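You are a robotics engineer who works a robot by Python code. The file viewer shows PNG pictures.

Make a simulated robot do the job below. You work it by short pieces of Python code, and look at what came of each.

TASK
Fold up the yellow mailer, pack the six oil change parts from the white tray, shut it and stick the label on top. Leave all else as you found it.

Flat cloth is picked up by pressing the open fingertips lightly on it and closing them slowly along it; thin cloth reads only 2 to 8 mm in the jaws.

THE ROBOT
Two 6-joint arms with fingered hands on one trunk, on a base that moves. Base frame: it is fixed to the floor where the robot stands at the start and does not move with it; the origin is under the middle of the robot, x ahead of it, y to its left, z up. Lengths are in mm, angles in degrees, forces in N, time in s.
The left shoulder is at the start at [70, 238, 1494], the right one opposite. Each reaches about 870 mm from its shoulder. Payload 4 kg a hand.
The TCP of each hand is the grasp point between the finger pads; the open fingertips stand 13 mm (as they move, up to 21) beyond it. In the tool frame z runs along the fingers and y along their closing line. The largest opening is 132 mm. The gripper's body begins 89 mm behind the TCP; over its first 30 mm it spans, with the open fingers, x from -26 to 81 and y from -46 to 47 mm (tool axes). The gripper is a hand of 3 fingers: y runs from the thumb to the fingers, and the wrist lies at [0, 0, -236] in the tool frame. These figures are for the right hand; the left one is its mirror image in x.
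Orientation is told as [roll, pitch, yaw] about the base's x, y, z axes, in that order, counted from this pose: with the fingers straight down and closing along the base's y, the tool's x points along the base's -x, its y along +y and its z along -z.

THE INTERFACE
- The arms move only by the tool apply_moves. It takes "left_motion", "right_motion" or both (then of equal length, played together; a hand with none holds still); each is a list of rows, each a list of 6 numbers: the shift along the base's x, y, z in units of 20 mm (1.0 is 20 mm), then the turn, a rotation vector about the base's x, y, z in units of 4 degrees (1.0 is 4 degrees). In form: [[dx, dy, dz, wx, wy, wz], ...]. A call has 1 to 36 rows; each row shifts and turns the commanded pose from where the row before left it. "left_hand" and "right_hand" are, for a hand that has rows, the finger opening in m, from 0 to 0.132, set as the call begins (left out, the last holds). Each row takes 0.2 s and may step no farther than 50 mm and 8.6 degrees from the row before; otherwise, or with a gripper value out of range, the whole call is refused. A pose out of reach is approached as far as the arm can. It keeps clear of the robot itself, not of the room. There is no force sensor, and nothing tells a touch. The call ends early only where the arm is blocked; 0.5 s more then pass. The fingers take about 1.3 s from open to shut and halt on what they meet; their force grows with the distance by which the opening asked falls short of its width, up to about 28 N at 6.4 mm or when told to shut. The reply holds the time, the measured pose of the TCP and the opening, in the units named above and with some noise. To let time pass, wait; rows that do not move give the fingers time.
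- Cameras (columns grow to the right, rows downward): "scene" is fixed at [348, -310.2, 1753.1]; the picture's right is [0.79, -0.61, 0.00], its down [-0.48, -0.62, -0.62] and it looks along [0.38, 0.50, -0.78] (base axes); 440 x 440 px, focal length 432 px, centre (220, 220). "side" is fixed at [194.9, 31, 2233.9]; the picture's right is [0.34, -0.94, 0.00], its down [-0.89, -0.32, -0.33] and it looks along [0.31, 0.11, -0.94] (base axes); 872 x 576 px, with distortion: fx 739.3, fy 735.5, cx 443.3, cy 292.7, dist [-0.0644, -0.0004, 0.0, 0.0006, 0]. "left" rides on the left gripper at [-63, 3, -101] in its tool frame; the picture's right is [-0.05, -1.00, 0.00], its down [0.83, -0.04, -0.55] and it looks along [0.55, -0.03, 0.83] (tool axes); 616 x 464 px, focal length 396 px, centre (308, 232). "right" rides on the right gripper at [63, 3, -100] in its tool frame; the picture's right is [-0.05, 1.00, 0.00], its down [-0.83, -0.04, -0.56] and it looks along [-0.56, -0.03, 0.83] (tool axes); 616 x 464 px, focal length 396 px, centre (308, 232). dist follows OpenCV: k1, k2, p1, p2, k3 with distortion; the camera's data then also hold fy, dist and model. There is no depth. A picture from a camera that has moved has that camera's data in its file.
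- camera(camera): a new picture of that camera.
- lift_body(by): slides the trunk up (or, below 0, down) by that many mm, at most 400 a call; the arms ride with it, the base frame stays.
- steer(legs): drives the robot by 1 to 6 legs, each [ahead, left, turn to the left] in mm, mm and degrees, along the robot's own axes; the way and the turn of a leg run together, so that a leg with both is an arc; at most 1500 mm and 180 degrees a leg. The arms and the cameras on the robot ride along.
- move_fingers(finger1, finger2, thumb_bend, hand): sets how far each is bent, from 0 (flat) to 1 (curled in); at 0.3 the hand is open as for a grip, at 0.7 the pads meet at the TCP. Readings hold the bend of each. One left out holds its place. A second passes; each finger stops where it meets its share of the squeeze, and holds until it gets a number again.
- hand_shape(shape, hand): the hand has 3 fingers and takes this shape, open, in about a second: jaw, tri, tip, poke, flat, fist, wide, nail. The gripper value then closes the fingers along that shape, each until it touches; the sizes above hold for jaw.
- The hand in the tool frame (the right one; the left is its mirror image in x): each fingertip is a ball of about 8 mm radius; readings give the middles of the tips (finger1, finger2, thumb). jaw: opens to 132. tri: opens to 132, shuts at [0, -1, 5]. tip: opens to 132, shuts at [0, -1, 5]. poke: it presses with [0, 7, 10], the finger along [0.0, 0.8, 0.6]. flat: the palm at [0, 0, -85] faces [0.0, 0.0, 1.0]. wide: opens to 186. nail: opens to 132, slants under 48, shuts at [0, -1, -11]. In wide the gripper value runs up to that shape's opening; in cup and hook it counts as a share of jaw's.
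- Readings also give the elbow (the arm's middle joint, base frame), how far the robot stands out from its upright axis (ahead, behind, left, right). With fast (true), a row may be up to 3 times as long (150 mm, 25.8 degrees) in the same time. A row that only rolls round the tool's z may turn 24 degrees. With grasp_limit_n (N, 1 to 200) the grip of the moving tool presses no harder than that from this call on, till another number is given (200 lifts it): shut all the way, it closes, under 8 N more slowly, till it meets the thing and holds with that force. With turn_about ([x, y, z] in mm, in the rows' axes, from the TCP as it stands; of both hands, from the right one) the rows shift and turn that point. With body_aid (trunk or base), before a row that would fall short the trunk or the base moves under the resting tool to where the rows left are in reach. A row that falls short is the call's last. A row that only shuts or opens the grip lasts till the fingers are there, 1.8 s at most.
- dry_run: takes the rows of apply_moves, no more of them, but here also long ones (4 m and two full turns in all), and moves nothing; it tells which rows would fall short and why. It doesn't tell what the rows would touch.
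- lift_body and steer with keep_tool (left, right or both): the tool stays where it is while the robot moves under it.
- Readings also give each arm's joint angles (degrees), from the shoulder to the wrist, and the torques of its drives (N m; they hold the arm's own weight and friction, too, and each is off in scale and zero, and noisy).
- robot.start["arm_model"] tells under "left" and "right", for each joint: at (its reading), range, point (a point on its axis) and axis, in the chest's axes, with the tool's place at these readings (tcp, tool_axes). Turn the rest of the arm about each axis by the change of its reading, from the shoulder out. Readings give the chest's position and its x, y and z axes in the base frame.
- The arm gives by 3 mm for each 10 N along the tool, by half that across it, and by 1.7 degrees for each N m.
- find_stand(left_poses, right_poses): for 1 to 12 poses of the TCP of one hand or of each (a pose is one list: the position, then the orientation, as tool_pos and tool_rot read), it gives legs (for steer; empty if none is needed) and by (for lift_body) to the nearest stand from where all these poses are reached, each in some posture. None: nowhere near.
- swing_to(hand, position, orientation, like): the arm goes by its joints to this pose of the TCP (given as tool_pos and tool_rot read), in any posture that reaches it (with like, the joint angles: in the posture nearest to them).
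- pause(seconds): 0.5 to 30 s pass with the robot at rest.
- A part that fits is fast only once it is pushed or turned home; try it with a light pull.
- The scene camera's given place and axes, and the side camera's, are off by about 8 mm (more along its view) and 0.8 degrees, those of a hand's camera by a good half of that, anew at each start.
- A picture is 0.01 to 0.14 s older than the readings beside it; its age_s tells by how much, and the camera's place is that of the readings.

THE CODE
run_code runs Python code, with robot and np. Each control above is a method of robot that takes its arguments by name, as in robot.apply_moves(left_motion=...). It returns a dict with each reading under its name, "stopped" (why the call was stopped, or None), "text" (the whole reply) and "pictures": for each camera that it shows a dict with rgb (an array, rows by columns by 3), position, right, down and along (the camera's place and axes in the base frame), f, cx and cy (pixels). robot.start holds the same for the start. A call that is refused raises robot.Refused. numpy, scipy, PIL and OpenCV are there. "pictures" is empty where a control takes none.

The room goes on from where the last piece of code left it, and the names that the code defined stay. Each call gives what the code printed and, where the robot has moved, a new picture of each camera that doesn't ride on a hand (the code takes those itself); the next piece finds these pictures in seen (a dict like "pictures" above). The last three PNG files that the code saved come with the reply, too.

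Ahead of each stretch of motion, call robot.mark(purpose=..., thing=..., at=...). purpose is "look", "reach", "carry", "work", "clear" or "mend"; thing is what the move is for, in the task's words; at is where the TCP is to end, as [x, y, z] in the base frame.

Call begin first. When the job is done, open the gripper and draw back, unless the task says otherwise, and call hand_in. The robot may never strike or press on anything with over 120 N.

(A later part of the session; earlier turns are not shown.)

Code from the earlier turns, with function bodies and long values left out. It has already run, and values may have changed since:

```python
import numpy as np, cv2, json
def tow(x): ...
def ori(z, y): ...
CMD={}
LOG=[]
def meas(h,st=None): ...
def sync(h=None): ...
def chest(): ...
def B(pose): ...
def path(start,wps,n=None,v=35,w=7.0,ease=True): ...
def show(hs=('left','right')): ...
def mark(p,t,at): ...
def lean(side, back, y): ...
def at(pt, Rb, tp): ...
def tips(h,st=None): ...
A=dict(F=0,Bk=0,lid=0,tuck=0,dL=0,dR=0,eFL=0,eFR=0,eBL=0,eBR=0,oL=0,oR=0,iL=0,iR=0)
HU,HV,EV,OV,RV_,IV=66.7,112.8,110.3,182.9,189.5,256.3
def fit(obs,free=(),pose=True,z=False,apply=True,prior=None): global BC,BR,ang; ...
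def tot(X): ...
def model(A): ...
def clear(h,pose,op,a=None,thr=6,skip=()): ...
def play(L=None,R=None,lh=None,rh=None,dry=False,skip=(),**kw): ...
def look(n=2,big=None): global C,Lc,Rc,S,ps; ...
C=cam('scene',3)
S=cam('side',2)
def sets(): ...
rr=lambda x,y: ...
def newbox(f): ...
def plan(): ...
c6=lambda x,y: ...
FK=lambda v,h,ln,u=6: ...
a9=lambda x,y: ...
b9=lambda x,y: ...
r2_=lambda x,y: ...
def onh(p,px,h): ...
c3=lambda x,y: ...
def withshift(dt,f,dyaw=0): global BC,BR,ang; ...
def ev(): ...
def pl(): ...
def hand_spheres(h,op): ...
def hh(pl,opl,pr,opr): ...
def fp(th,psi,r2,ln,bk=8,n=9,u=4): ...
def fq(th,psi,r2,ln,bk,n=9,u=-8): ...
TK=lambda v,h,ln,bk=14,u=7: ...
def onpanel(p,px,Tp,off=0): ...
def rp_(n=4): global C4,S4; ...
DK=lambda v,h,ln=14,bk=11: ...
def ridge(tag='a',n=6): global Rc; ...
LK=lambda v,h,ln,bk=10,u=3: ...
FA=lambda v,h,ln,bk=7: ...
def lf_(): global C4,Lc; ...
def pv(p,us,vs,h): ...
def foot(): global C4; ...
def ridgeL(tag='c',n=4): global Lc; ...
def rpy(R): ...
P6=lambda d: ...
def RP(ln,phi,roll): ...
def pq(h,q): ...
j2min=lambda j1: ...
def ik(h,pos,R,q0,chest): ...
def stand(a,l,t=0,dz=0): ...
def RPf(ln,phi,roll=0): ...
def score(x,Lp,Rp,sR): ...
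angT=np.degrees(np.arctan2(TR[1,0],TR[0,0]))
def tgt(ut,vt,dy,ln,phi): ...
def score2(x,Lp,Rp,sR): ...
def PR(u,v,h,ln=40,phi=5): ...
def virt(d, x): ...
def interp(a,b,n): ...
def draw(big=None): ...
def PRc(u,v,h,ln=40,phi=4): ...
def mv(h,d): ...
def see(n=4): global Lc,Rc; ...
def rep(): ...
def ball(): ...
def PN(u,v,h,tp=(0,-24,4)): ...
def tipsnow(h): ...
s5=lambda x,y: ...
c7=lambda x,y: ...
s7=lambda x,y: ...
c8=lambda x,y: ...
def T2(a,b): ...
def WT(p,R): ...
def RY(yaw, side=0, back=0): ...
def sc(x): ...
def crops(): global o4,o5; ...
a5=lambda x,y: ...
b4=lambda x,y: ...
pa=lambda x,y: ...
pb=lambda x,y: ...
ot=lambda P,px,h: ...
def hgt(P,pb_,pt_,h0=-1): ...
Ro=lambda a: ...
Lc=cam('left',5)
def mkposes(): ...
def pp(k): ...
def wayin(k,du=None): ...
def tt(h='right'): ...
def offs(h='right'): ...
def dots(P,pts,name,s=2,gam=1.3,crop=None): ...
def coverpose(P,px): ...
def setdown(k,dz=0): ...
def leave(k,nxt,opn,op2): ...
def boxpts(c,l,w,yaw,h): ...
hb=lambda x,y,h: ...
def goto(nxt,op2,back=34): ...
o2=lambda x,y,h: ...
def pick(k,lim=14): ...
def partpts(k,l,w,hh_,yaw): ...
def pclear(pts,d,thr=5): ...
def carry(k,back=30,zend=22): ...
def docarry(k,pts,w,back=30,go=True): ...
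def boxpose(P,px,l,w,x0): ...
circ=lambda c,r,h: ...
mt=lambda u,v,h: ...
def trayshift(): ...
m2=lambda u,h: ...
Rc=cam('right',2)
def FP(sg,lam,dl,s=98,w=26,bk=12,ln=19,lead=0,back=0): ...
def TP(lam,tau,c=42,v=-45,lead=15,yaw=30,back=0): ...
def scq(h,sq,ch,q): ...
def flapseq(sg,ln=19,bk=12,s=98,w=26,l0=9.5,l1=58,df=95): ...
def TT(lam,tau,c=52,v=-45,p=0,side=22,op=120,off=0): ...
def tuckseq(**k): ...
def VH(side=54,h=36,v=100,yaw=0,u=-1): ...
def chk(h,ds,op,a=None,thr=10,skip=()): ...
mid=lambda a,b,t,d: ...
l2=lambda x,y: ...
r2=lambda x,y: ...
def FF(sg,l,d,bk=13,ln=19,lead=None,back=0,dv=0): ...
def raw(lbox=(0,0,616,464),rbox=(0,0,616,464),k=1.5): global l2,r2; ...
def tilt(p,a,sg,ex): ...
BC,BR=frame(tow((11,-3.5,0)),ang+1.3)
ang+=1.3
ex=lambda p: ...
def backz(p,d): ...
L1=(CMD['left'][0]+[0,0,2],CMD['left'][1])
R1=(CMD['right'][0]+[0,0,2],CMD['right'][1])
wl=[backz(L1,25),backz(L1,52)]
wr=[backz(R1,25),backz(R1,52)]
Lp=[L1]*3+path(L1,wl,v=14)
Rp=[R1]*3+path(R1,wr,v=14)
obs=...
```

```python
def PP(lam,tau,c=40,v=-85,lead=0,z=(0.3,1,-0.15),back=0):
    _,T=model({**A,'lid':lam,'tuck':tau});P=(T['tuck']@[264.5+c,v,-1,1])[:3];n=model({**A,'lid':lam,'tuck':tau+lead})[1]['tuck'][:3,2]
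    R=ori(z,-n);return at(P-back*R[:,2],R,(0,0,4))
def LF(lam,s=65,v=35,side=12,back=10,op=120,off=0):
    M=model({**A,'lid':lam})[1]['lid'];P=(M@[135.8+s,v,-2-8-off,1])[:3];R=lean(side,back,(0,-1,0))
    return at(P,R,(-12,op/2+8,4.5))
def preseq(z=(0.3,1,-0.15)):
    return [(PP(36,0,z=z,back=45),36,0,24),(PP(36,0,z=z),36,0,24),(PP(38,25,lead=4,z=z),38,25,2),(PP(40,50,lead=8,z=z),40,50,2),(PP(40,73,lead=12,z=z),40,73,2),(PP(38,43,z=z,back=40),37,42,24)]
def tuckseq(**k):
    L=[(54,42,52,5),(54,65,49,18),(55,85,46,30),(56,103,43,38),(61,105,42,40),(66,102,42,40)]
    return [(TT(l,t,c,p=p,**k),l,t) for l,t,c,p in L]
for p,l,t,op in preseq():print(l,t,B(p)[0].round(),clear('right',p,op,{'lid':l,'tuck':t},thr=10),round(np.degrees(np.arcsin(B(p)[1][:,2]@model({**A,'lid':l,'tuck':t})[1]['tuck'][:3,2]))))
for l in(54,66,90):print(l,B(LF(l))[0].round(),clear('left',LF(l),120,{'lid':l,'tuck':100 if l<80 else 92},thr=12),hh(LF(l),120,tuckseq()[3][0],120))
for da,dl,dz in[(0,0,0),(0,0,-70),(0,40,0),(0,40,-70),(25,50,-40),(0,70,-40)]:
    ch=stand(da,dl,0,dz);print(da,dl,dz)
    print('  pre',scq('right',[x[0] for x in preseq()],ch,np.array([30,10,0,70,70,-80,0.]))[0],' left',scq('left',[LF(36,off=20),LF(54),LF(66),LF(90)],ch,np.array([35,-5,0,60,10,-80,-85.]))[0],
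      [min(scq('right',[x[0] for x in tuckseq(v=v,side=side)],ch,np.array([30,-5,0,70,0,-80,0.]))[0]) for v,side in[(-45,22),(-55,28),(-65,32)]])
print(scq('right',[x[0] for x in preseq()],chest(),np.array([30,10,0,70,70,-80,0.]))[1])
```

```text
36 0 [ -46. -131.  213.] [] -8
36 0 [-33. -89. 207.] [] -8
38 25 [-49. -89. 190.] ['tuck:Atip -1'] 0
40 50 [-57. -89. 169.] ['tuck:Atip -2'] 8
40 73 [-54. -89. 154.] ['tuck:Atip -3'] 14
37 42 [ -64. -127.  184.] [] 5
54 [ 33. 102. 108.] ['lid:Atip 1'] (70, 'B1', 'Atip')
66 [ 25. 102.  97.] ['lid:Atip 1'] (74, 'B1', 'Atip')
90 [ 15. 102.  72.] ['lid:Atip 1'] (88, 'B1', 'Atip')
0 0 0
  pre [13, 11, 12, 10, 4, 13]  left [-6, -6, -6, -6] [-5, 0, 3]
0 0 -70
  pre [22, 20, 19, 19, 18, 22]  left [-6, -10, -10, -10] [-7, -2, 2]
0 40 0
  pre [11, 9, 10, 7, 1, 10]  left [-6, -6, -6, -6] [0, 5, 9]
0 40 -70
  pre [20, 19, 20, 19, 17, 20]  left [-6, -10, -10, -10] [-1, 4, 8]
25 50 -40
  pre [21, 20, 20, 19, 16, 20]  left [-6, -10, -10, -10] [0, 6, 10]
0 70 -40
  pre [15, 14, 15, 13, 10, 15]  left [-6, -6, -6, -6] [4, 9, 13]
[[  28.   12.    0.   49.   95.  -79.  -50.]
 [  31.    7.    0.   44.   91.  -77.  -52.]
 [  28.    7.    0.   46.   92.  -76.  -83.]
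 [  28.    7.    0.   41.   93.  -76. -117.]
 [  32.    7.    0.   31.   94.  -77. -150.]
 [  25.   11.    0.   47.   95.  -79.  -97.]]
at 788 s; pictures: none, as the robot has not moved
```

```python
for da,dl,dz in[(0,40,-40),(0,40,-100),(30,45,-40),(30,45,-90),(50,50,-60)]:
    ch=stand(da,dl,0,dz);print(da,dl,dz,[min(scq('right',[x[0] for x in tuckseq(v=v,side=side)],ch,np.array([30,-5,0,70,0,-80,0.]))[0]) for v,side in[(-45,22),(-55,28)]])
    for bk,s in[(15,75),(22,75),(30,75),(22,90)]:
        o,Q=scq('left',[LF(36,s,back=bk,side=15,v=45,off=20)]+[LF(l,s,back=bk,side=15,v=45) for l in(54,66,90)],ch,np.array([35,-5,0,60,10,-80,-85.]));print('   ',bk,s,o,Q[1])
for l in(36,54,66,90):print(l,clear('left',LF(l,80,back=24,side=15,v=45),120,{'lid':l,'tuck':42 if l<60 else 100 if l<80 else 92},thr=14),hh(LF(l,80,back=24,side=15,v=45),120,tuckseq(v=-55,side=28)[3][0],120))
```

```text
0 40 -40 [-1, 5]
    15 75 [0, 6, 5, 5] [ 45. -10.   0.  43.   6. -73. -87.]
    22 75 [7, 3, 2, 2] [ 38. -12.   0.  55.   3. -70. -88.]
    30 75 [3, -1, -1, -1] [ 31. -13.   0.  64.   1. -65. -90.]
    22 90 [5, 1, 0, 0] [ 35. -12.   0.  61.   2. -74. -88.]
0 40 -100 [-2, 4]
    15 75 [9, 5, 4, 3] [ 45. -11.   0.  55.   5. -84. -85.]
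    22 75 [6, 2, 1, 0] [ 39. -13.   0.  64.   2. -81. -87.]
    30 75 [2, -2, -2, -3] [ 32. -14.   0.  73.  -1. -75. -90.]
    22 90 [5, 1, -1, -1] [ 36. -13.   0.  70.   1. -84. -87.]
30 45 -40 [-1, 5]
    15 75 [6, 2, 1, 1] [ 37. -12.   0.  57.   3. -79. -87.]
    22 75 [2, -1, -2, -2] [ 31. -13.   0.  66.   1. -75. -89.]
    30 75 [-1, -4, -5, -5] [ 25. -15.   0.  73.  -2. -68. -91.]
    22 90 [1, -3, -3, -3] [ 29. -14.   0.  71.   0. -78. -89.]
30 45 -90 [-2, 4]
    15 75 [5, 1, 0, -1] [ 38. -13.   0.  65.   3. -87. -86.]
    22 75 [2, -2, -3, -3] [ 32. -15.   0.  73.  -0. -83. -88.]
    30 75 [-2, -5, -6, -6] [ 26. -16.   0.  80.  -3. -76. -91.]
    22 90 [1, -3, -4, -5] [ 30. -15.   0.  78.  -1. -86. -88.]
50 50 -60 [-1, 5]
    15 75 [3, -1, -2, -3] [ 33. -14.   0.  68.   1. -85. -86.]
    22 75 [-1, -4, -5, -5] [ 27. -16.   0.  75.  -1. -80. -89.]
    30 75 [-4, -7, -8, -7] [ 21. -17.   0.  81.  -4. -73. -92.]
    22 90 [-2, -6, -6, -6] [ 25. -17.   0.  80.  -2. -83. -89.]
36 ['lid:Atip 0', 'tuck:A1 7'] (84, 'B2', 'Atip')
54 ['lid:Atip 0'] (91, 'B2', 'Atip')
66 ['lid:Atip 1'] (98, 'B1', 'Atip')
90 ['lid:Atip 1'] (99, 'A2', 'Ttip')
at 788 s; pictures: none, as the robot has not moved
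```

```python
for da,dl,dz in[(0,0,0),(0,0,-40)]:
    ch=stand(da,dl,0,dz);print(da,dl,dz,[scq('right',[x[0] for x in tuckseq(v=v,side=side)],ch,np.array([30,-5,0,70,0,-80,0.]))[0] for v,side in[(-55,32),(-60,33),(-50,36)]])
    for bk,s,v,sd in[(22,80,15,18),(26,80,15,18),(22,85,5,20),(26,75,5,20)]:
        o,Q=scq('left',[LF(36,s,back=bk,side=sd,v=v,off=20)]+[LF(l,s,back=bk,side=sd,v=v) for l in(54,66,90)],ch,np.array([35,-5,0,60,10,-80,-85.]));print('   ',bk,s,v,sd,o,Q[1])
for l in(36,54,66,90):
    p=LF(l,80,back=22,side=18,v=15);print(l,clear('left',p,120,{'lid':l,'tuck':42 if l<60 else 100 if l<80 else 92},thr=14),[hh(p,120,x[0],120) for x in tuckseq(v=-55,side=34)[::2]])
for p,l,t in tuckseq(v=-55,side=34):print(l,t,B(p)[0].round(),clear('right',p,120,{'lid':l,'tuck':t},thr=14))
```

```text
0 0 0 [[9, 5, 3, 2, 2, 2], [10, 6, 4, 3, 3, 3], [10, 7, 4, 3, 3, 4]]
    22 80 15 18 [6, 6, 5, 5] [ 38.  -9.   0.  48.  10. -64. -92.]
    26 80 15 18 [7, 4, 3, 3] [ 34.  -9.   0.  53.   8. -61. -93.]
    22 85 5 20 [6, 5, 4, 4] [ 37.  -9.   0.  48.  11. -64. -93.]
    26 75 5 20 [7, 4, 4, 4] [ 36.  -9.   0.  48.  11. -59. -94.]
0 0 -40 [[9, 5, 2, 1, 1, 1], [10, 6, 4, 3, 3, 3], [10, 6, 4, 3, 3, 3]]
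    22 80 15 18 [8, 5, 4, 3] [ 37.  -9.   0.  57.   8. -71. -91.]
    26 80 15 18 [6, 3, 2, 2] [ 34. -10.   0.  61.   7. -69. -92.]
    22 85 5 20 [8, 4, 3, 3] [ 36. -10.   0.  57.  10. -71. -91.]
    26 75 5 20 [7, 3, 3, 2] [ 35. -10.   0.  58.   9. -67. -93.]
36 ['lid:Atip 0', 'tuck:cam -1'] [(48, 'Btip', 'Atip'), (56, 'B2', 'Atip'), (56, 'B2', 'Atip')]
54 ['lid:Atip 1'] [(56, 'Btip', 'Atip'), (64, 'B2', 'Atip'), (62, 'B2', 'Atip')]
66 ['lid:Atip 1'] [(65, 'B2', 'Atip'), (72, 'B1', 'Atip'), (70, 'B1', 'Atip')]
90 ['lid:Atip 1'] [(85, 'B1', 'Atip'), (80, 'A1', 'Ttip'), (72, 'A2', 'Ttip')]
54 42 [-22. -57. 160.] ['tuck:Ttip 0']
54 65 [-21. -57. 155.] ['tuck:Ttip 0']
55 85 [-19. -57. 152.] ['tuck:Ttip 0']
56 103 [-13. -57. 150.] ['tuck:Ttip 0']
61 105 [-16. -57. 140.] ['tuck:Ttip 0']
66 102 [-20. -57. 130.] ['F:Ttip 4', 'tuck:Ttip 0']
at 788 s; pictures: none, as the robot has not moved
```

```python
sync('right')
h0=PP(36.3,0,back=42)
m=mid(CMD['right'],h0,.5,(-14,-34,0))
Rp=path(CMD['right'],[m,h0],v=30,w=8);print(len(Rp));chk('right',Rp,26,thr=14);play(None,Rp,dry=True)
```

```text
13
right []
right room {}
right rows 13 ik err 0.0 margin 6 maxstep 10 end q [ 28.  12.   0.  49.  94. -79. -50.] []
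every row is in reach
at 788 s; pictures: scene, side
```

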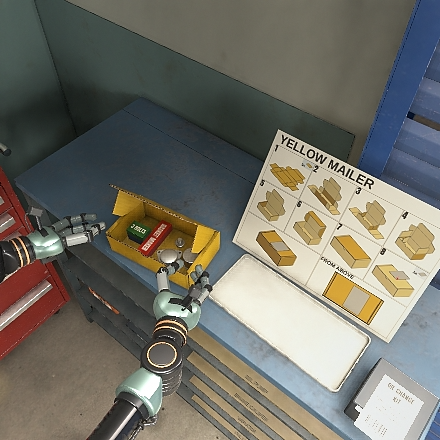

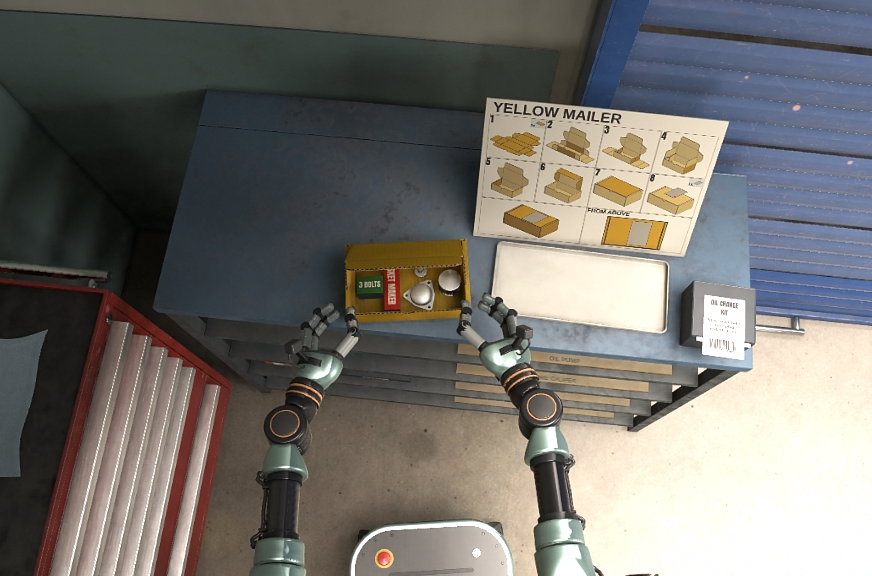

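```python
mark('reach','tuck flap of the yellow mailer',PP(36.3,0)[0])
play(None,Rp);show(('right',));look(2)
```

```text
right box pos [ -45.5 -130.4  212. ] meas-cmd [-0.  -1.8 -0.2] rot dev [-0.2  0.1 -0.1] w 21.9 wide q [27.0, 12.0, 0.0, 50.3, 94.5, -79.0, -49.4] tq [12.41, 2.77, 0.02, 5.34, 0.64, 0.0, -0.01]
at 792 s; pictures: scene, side, a.png, b.png, c.png
```

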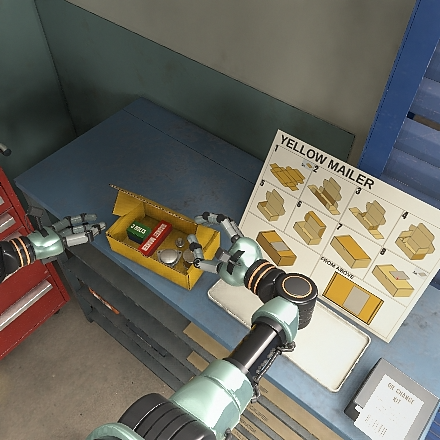

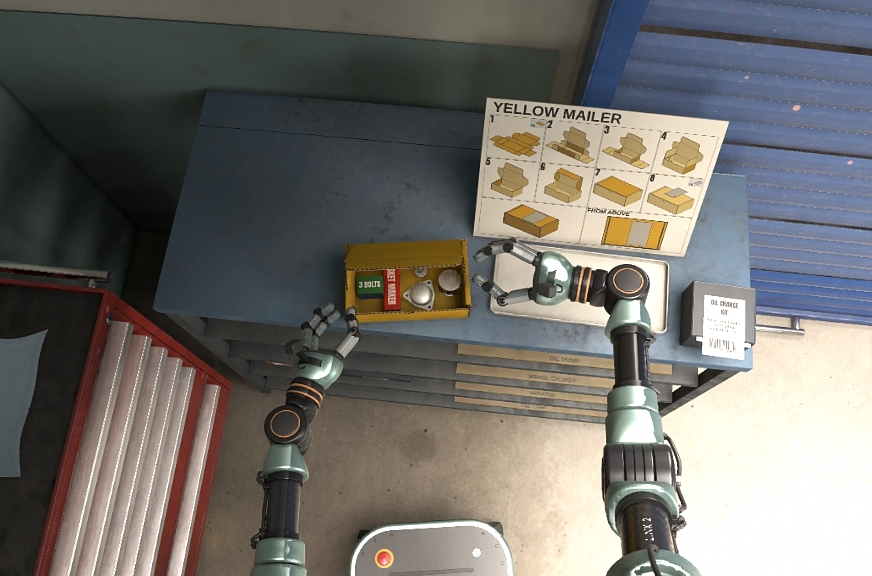

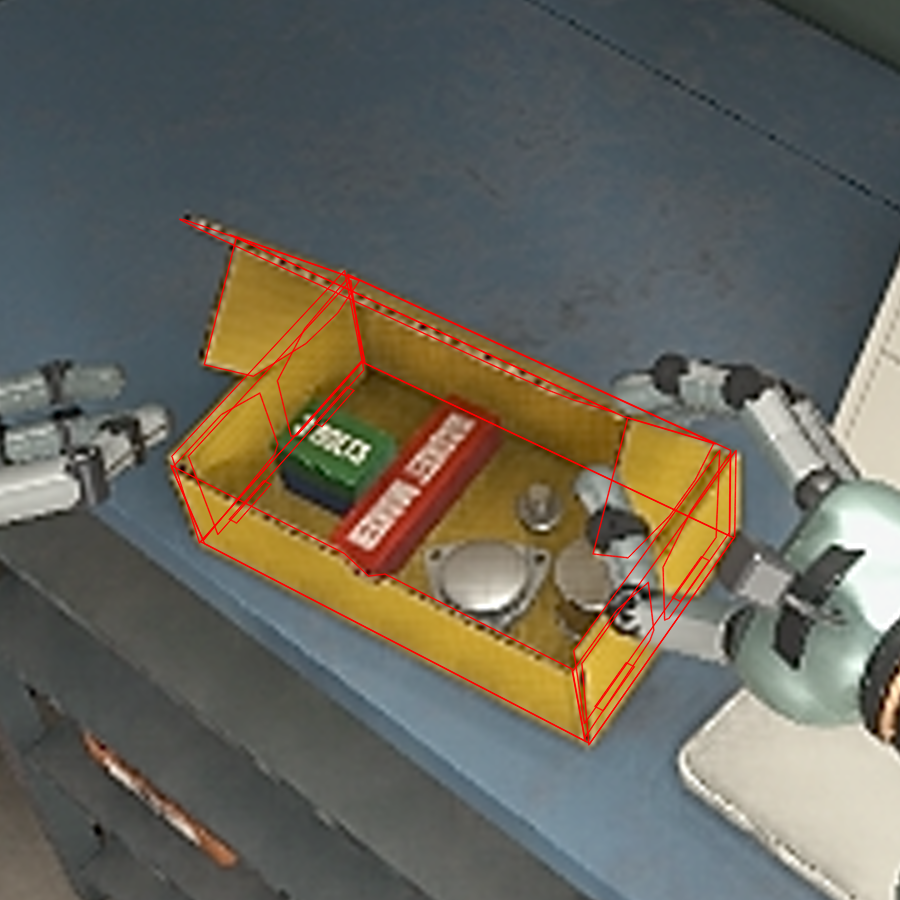

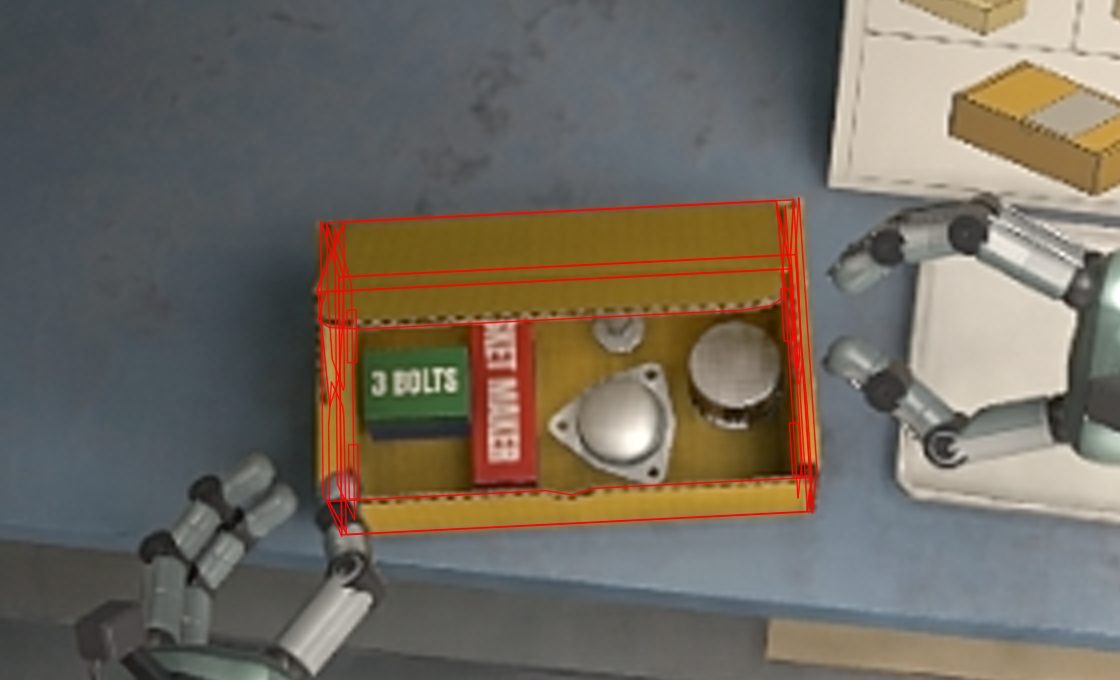

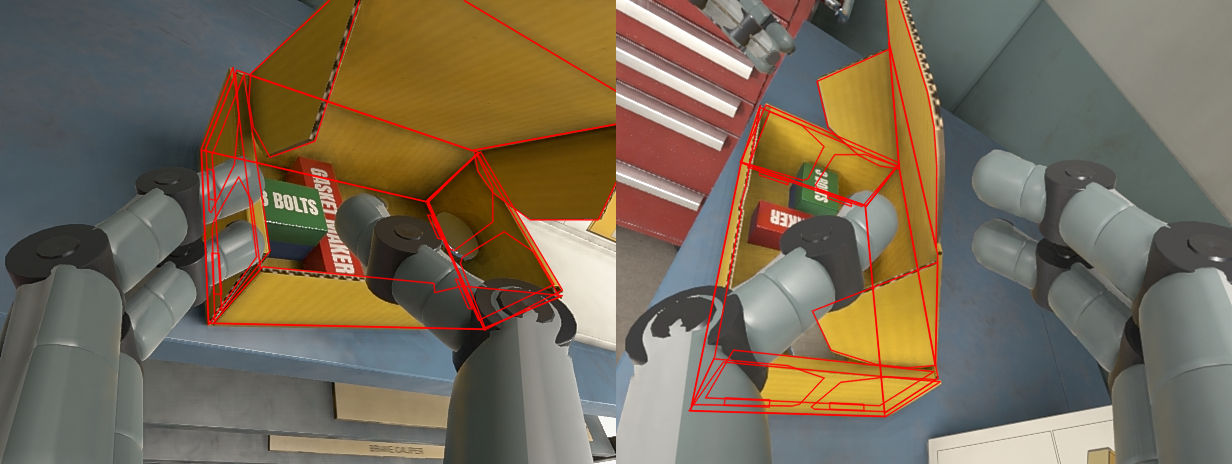

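```python
sync('right')
kw=dict(c=38,v=-83)
g=PP(36.5,0,**kw);play(None,path(CMD['right'],[g],v=16));play(None,[g],None,0,grasp_limit_n=24);show(('right',));print(tips('right').round(1))
seq=[(38,12,2),(39.5,25,5),(41,38,7),(42,50,9)]
Rp=path(g,[PP(l,t,lead=ld,**kw) for l,t,ld in seq],v=12,w=6.5)
mark('work','tuck flap of the yellow mailer',Rp[-1][0]);play(None,Rp);show(('right',));A.update(lid=42,tuck=50);look(2)
```

```text
right box pos [-33.5 -85.6 205.6] meas-cmd [-0.7  1.2  1.4] rot dev [0.2 0.2 0.4] w 0.1 wide q [30.5, 7.1, 0.0, 44.6, 91.3, -76.7, -52.1] tq [13.28, 2.45, -0.14, 5.56, 0.81, -0.22, -0.01]
[[-33.5 -78.6 218.7]
 [-20.4 -85.  199.6]
 [-38.2 -82.1 201.6]]
right box pos [-58.6 -84.1 164.5] meas-cmd [-0.   2.7 -0.5] rot dev [0.4 0.4 0.4] w 0.1 wide q [28.1, 6.9, 0.0, 40.5, 93.2, -76.8, -120.3] tq [13.59, 1.05, -0.12, 5.52, 0.61, 0.0, -0.32]
at 799 s; pictures: scene, side, a.png, b.png, c.png
```

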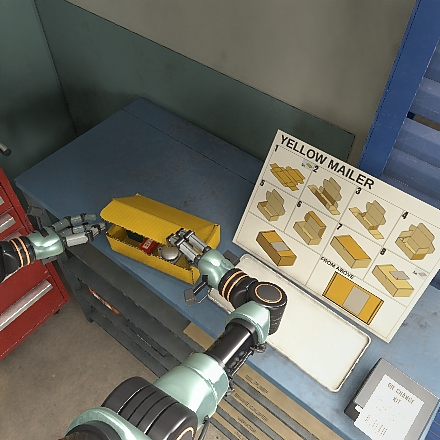

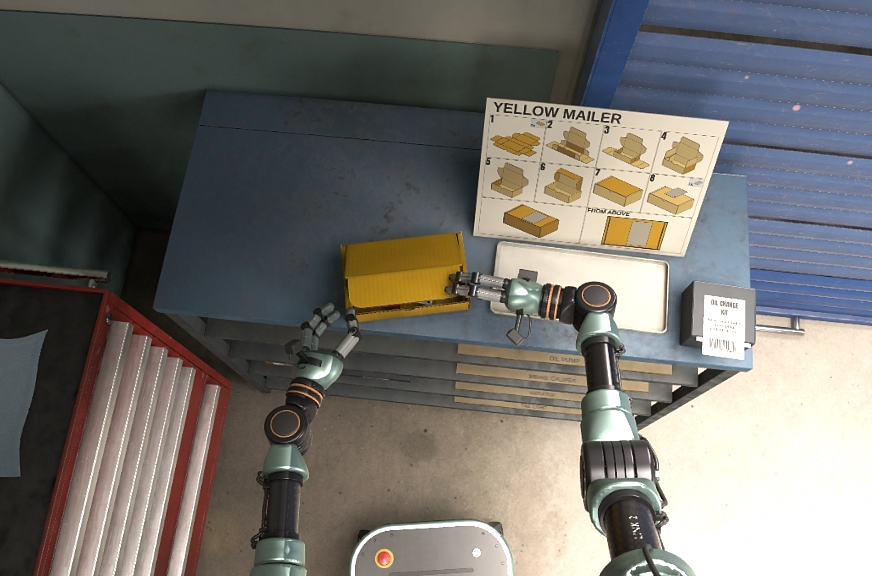

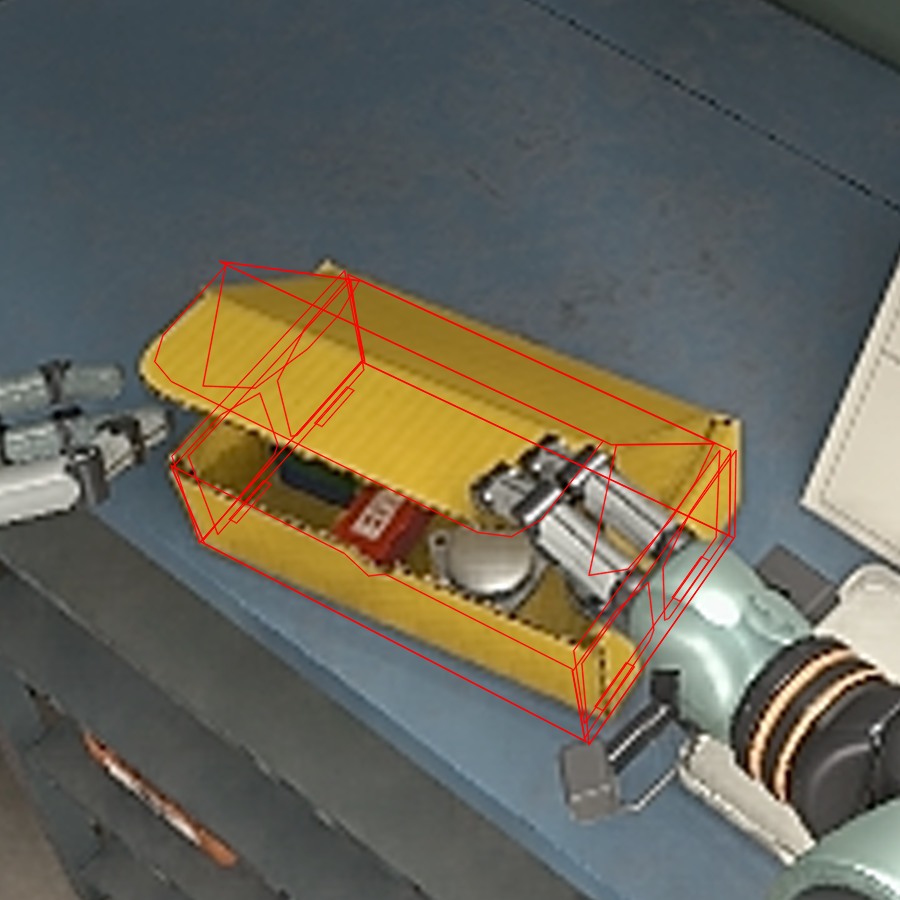

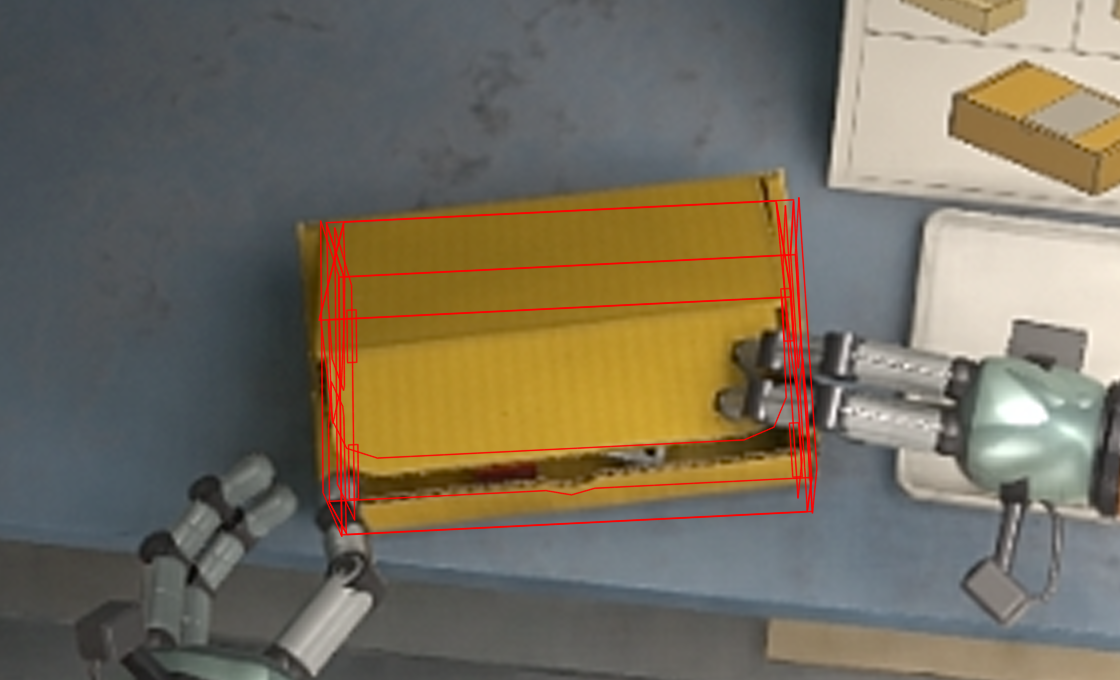

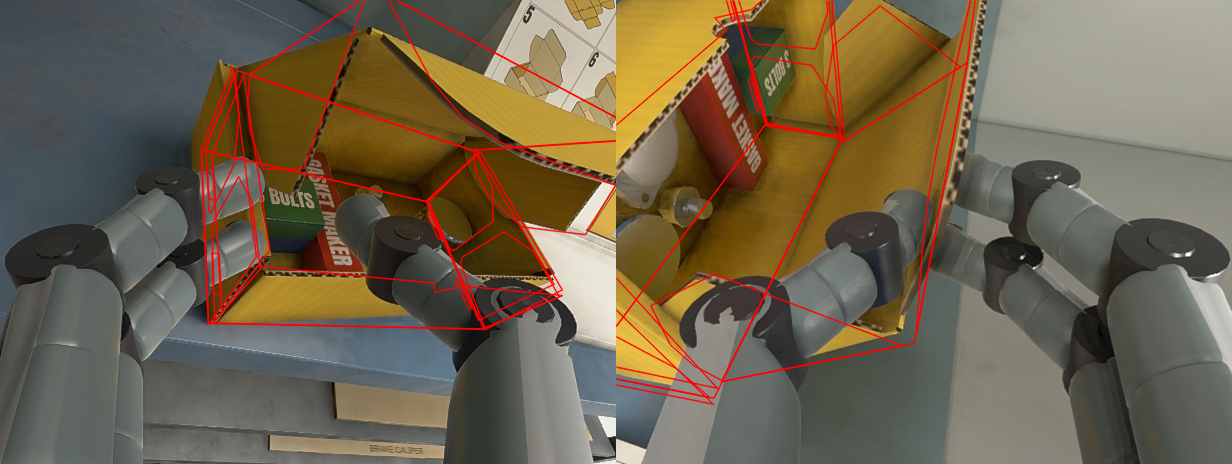

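```python
raw((170,0,616,340),(0,0,446,340),2)
```

```text
at 799 s; pictures: a.png, b.png, c.png
```

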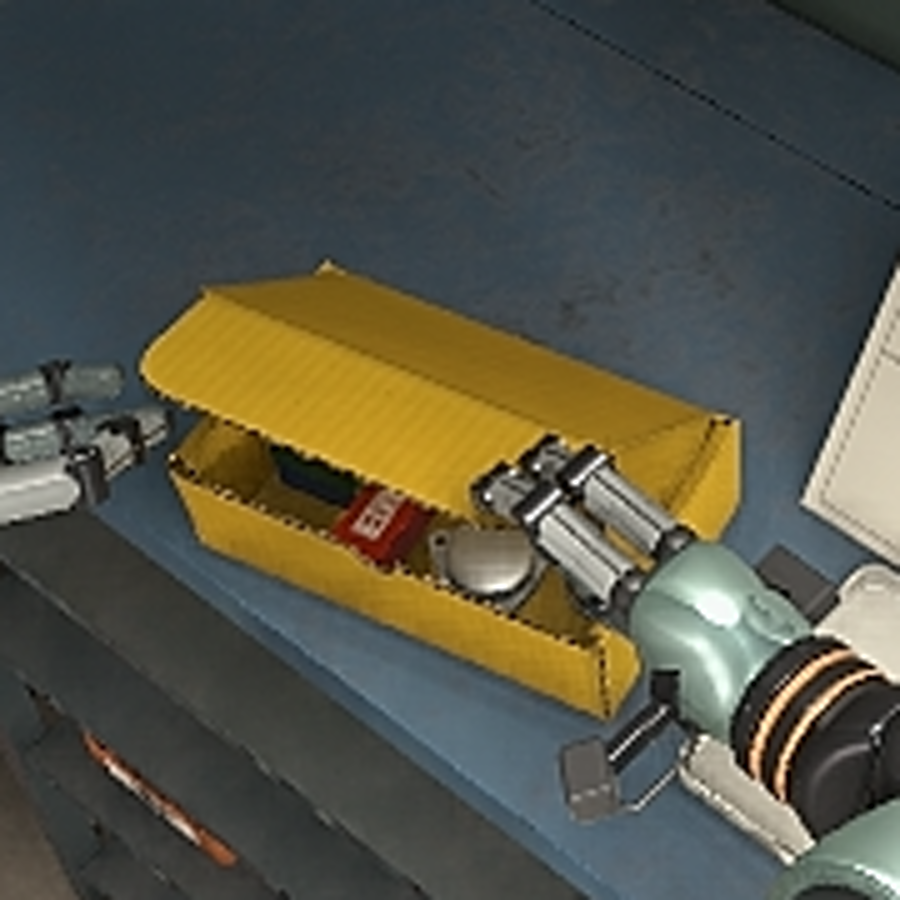

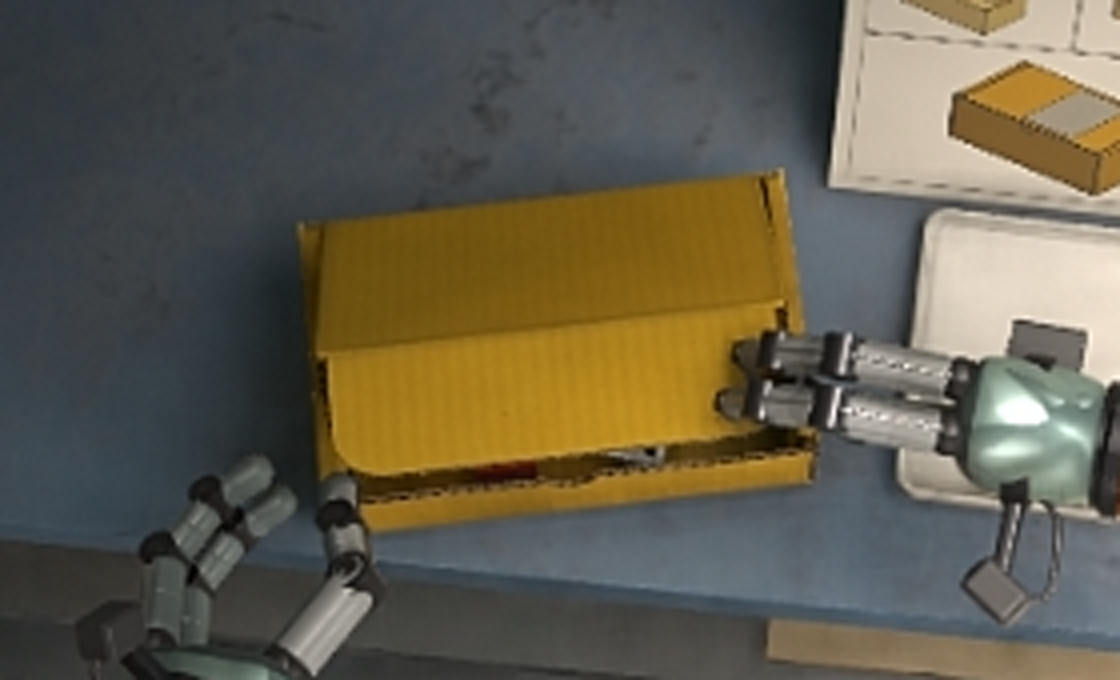

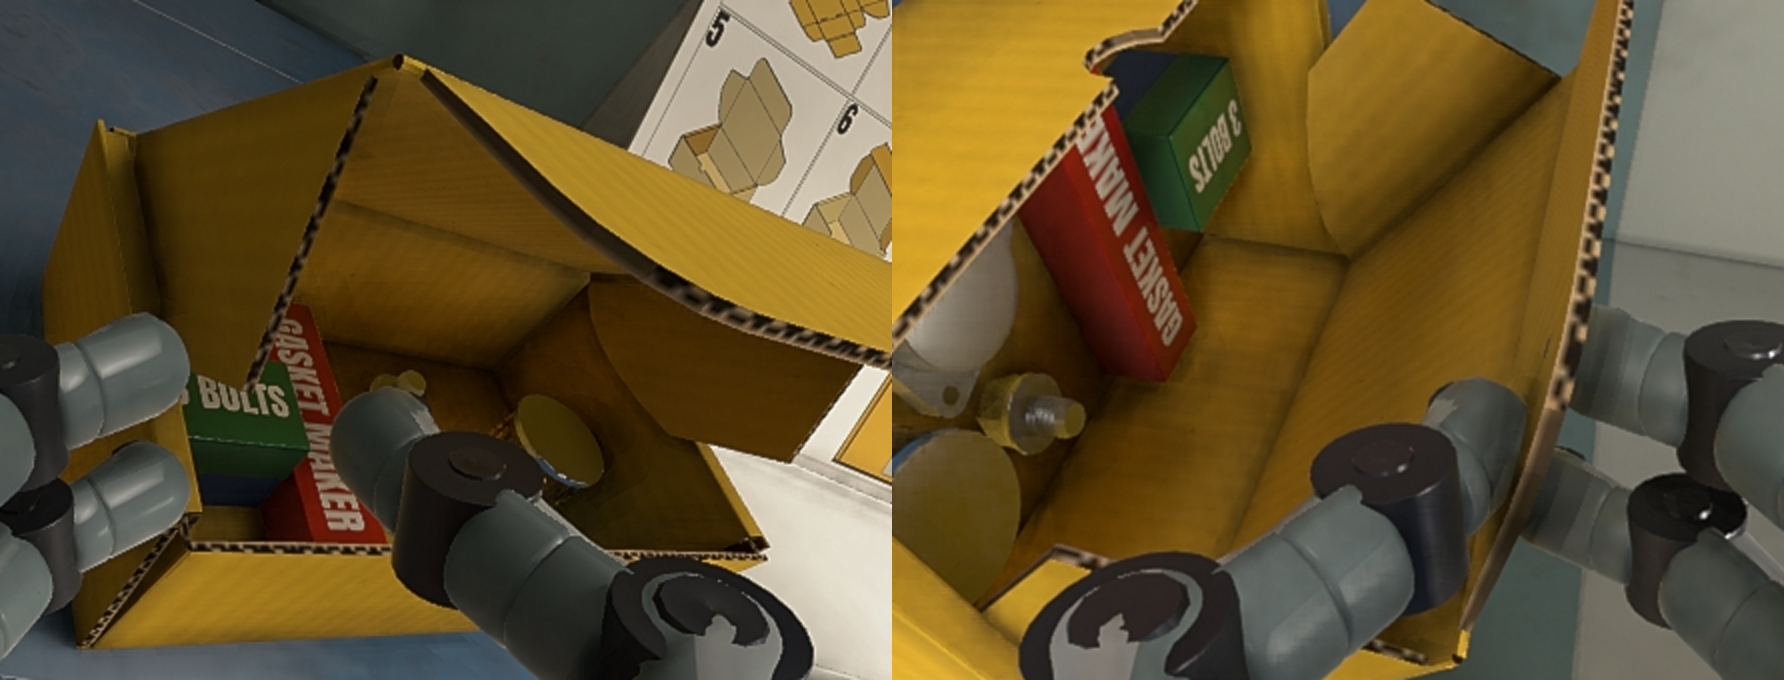

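```python
obs=[(S,'Bk',(136.2,EV),b4(308,226)),(S,'Bk',(136.2,-EV),b4(778,175)),(S,'F',(-136.2,-EV),b4(808,447)),(S,'lid',(264.5,102,-1),b4(317,355)),(S,'lid',(264.5,-102,-1),b4(785,301)),(S,'tuck',(328,78,-1),b4(378,473)),
(C,'F',(-136.2,EV),a5(174,464)),(C,'F',(-136.2,-EV),a5(597,646)),(C,'base',(-HU,HV),a5(200,543)),(C,'base',(-HU,-HV),a5(608,716)),(C,'lid',(264.5,102,-1),a5(205,291)),(C,'tuck',(328,78,-1),a5(170,400)),
(Lc,'lid',(264.5,102,-1),l2(398,62)),(Lc,'dL',(237.6,162,-1),l2(250,385)),(Lc,'F',(-136.2,EV,-1),l2(186,545)),(Lc,'F',(-136.2,-EV,-1),l2(765,557)),(Lc,'dR',(237.6,-162),l2(794,461)),
(Rc,'dL',(259,102),r2(1560,76)),(Rc,'dR',(237.6,-162,-1),r2(1056,547)),(Rc,'lid',(264.5,-102,-1),r2(1460,658))]
fit(obs,('lid','tuck'));draw();print(tot(BC),ang-angT)
M=model(A)[1]['tuck'];print(((tips('right')-M[:3,3])@M[:3,:3]-[264.5,0,0]).round(1),(M[:3,:3].T@B(meas('right'))[1]).round(2))
print(tot(tow(np.array([[-68,114,0],[-68,-114,0],[68,-114,0]]))))
```

```text
Bk (136.2, 110.3) [-0.7  1.3]; Bk (136.2, -110.3) [-2.   0.7]; F (-136.2, -110.3) [0.2 1.3]; lid (264.5, 102, -1) [-0.8 -1.7]; lid (264.5, -102, -1) [-0.8 -1.8]; tuck (328, 78, -1) [0.7 1.2]; F (-136.2, 110.3) [-1.6  1.3]; F (-136.2, -110.3) [-2.2  0.3]; base (-66.7, 112.8) [-1.   0.7]; base (-66.7, -112.8) [-1.1  1.2]; lid (264.5, 102, -1) [-0.7 -1.4]; tuck (328, 78, -1) [-1.9 -0.5]; lid (264.5, 102, -1) [ -5.  -10.6]; dL (237.6, 162, -1) [-5.7  0.3]; F (-136.2, 110.3, -1) [0.2 3.4]; F (-136.2, -110.3, -1) [0.5 2.2]; dR (237.6, -162) [-4.7  0.4]; dL (259, 102) [2.3 9.4]; dR (237.6, -162, -1) [-2.   8.4]; lid (264.5, -102, -1) [-3.9  5.8]; 
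shift [4.2 5.5 4.1 0. ] {'lid': 46.9, 'tuck': 39.6}
[ -72.9 -160.2   -0. ] 13.160633389523632
[[ 53.1 -73.9 -10.9]
 [ 30.6 -84.7  -9.5]
 [ 39.1 -82.1   3.3]] [[ 0.9  0.2 -0.3]
 [ 0.3  0.2  0.9]
 [ 0.2 -1.   0.1]]
[[-165.1  -64.7   -0. ]
 [-113.2 -286.7   -0. ]
 [  19.3 -255.7   -0. ]]
at 799 s; pictures: a.png, b.png, c.png
```

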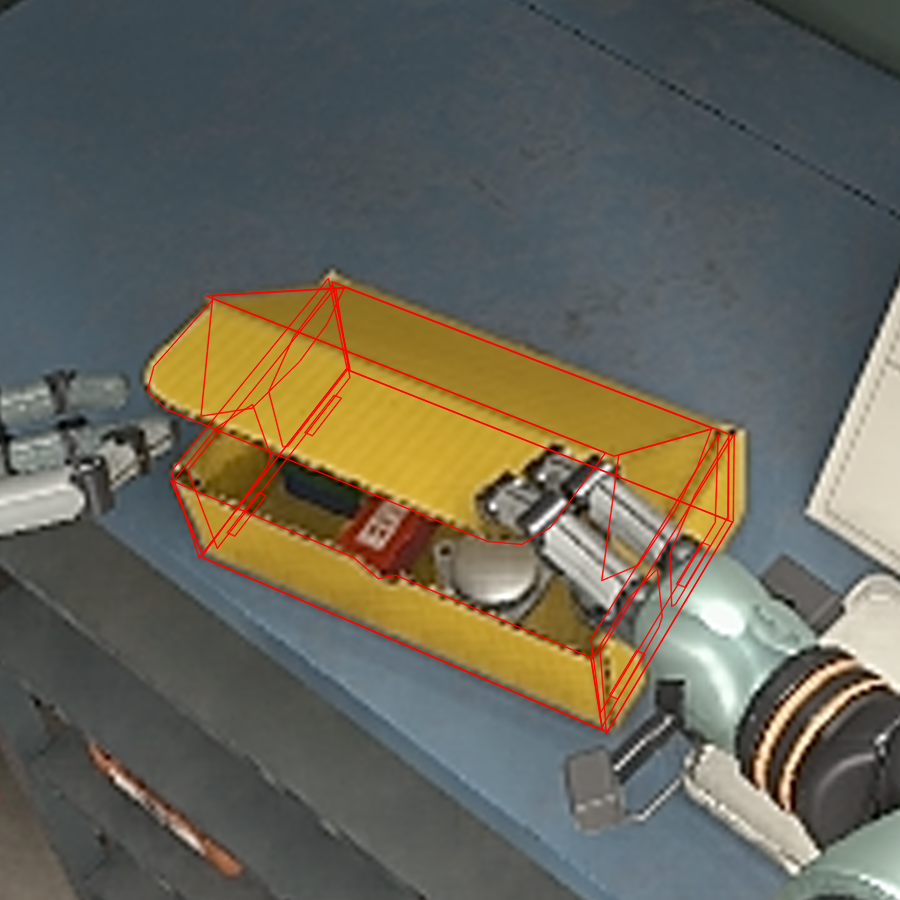

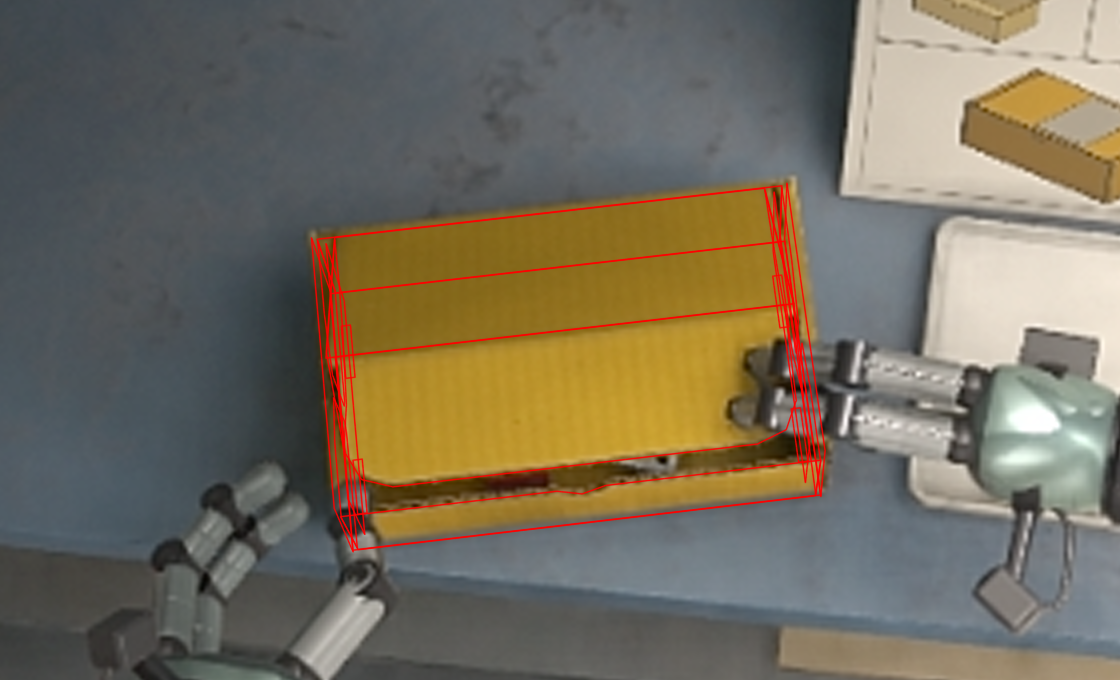

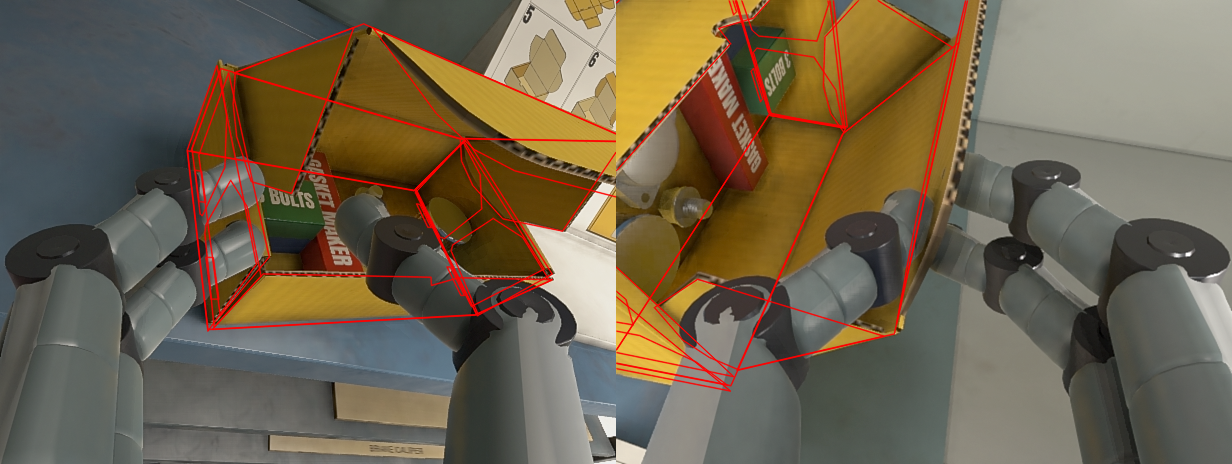

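```python
fit(obs,('lid','tuck','pitch','roll','dz'));draw();print(tot(BC),ang-angT)
M=model(A)[1]['tuck'];print(((tips('right')-M[:3,3])@M[:3,:3]-[264.5,0,0]).round(1),(M[:3,:3].T@B(meas('right'))[1]).round(3))
print(model(A)[0]['base'].round(1))
for st in LOG[-4:]:print(st.get('time_s'),st.get('right_joint torques'))
```

```text
Bk (136.2, 110.3) [-0.6 -1.1]; Bk (136.2, -110.3) [-1.3 -1.6]; F (-136.2, -110.3) [0.6 0.6]; lid (264.5, 102, -1) [-0.6  0.8]; lid (264.5, -102, -1) [-0.3  0.8]; tuck (328, 78, -1) [0.3 2.6]; F (-136.2, 110.3) [-0.7  1.1]; F (-136.2, -110.3) [-1.7 -0.1]; base (-66.7, 112.8) [ 1.  -0.7]; base (-66.7, -112.8) [ 0.4 -0.6]; lid (264.5, 102, -1) [-1.8  0. ]; tuck (328, 78, -1) [-3.7 -0.8]; lid (264.5, 102, -1) [-0.5 -2.3]; dL (237.6, 162, -1) [-6.2  2.7]; F (-136.2, 110.3, -1) [-0.1  0.5]; F (-136.2, -110.3, -1) [1.5 0.4]; dR (237.6, -162) [-2.9  1.2]; dL (259, 102) [3.3 3.3]; dR (237.6, -162, -1) [-2.8  9. ]; lid (264.5, -102, -1) [1.6 0.7]; 
shift [ 5.5 -1.8 -0.3  0. ] {'lid': 47.8, 'tuck': 30.6, 'pitch': 3.4, 'roll': -0.6, 'dz': 4.3}
[ -67.2 -160.7   -0. ] 12.904801885755198
[[ 48.3 -74.1  -5.7]
 [ 25.7 -84.8  -6. ]
 [ 33.  -82.2   7.3]] [[ 0.9  0.3 -0.4]
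 [ 0.3  0.2  0.9]
 [ 0.3 -0.9  0.1]]
[[ -66.6 -112.8    1.4]
 [  66.5 -112.8    9.3]
 [  66.6  112.8    7.1]
 [ -66.5  112.8   -0.8]]
791.8 [12.41, 2.77, 0.02, 5.34, 0.64, 0.0, -0.01]
793.2 [13.98, 0.89, -0.24, 4.96, 0.76, -0.17, -0.08]
795.0 [13.28, 2.45, -0.14, 5.56, 0.81, -0.22, -0.01]
798.5 [13.59, 1.05, -0.12, 5.52, 0.61, 0.0, -0.32]
at 799 s; pictures: a.png, b.png, c.png
```

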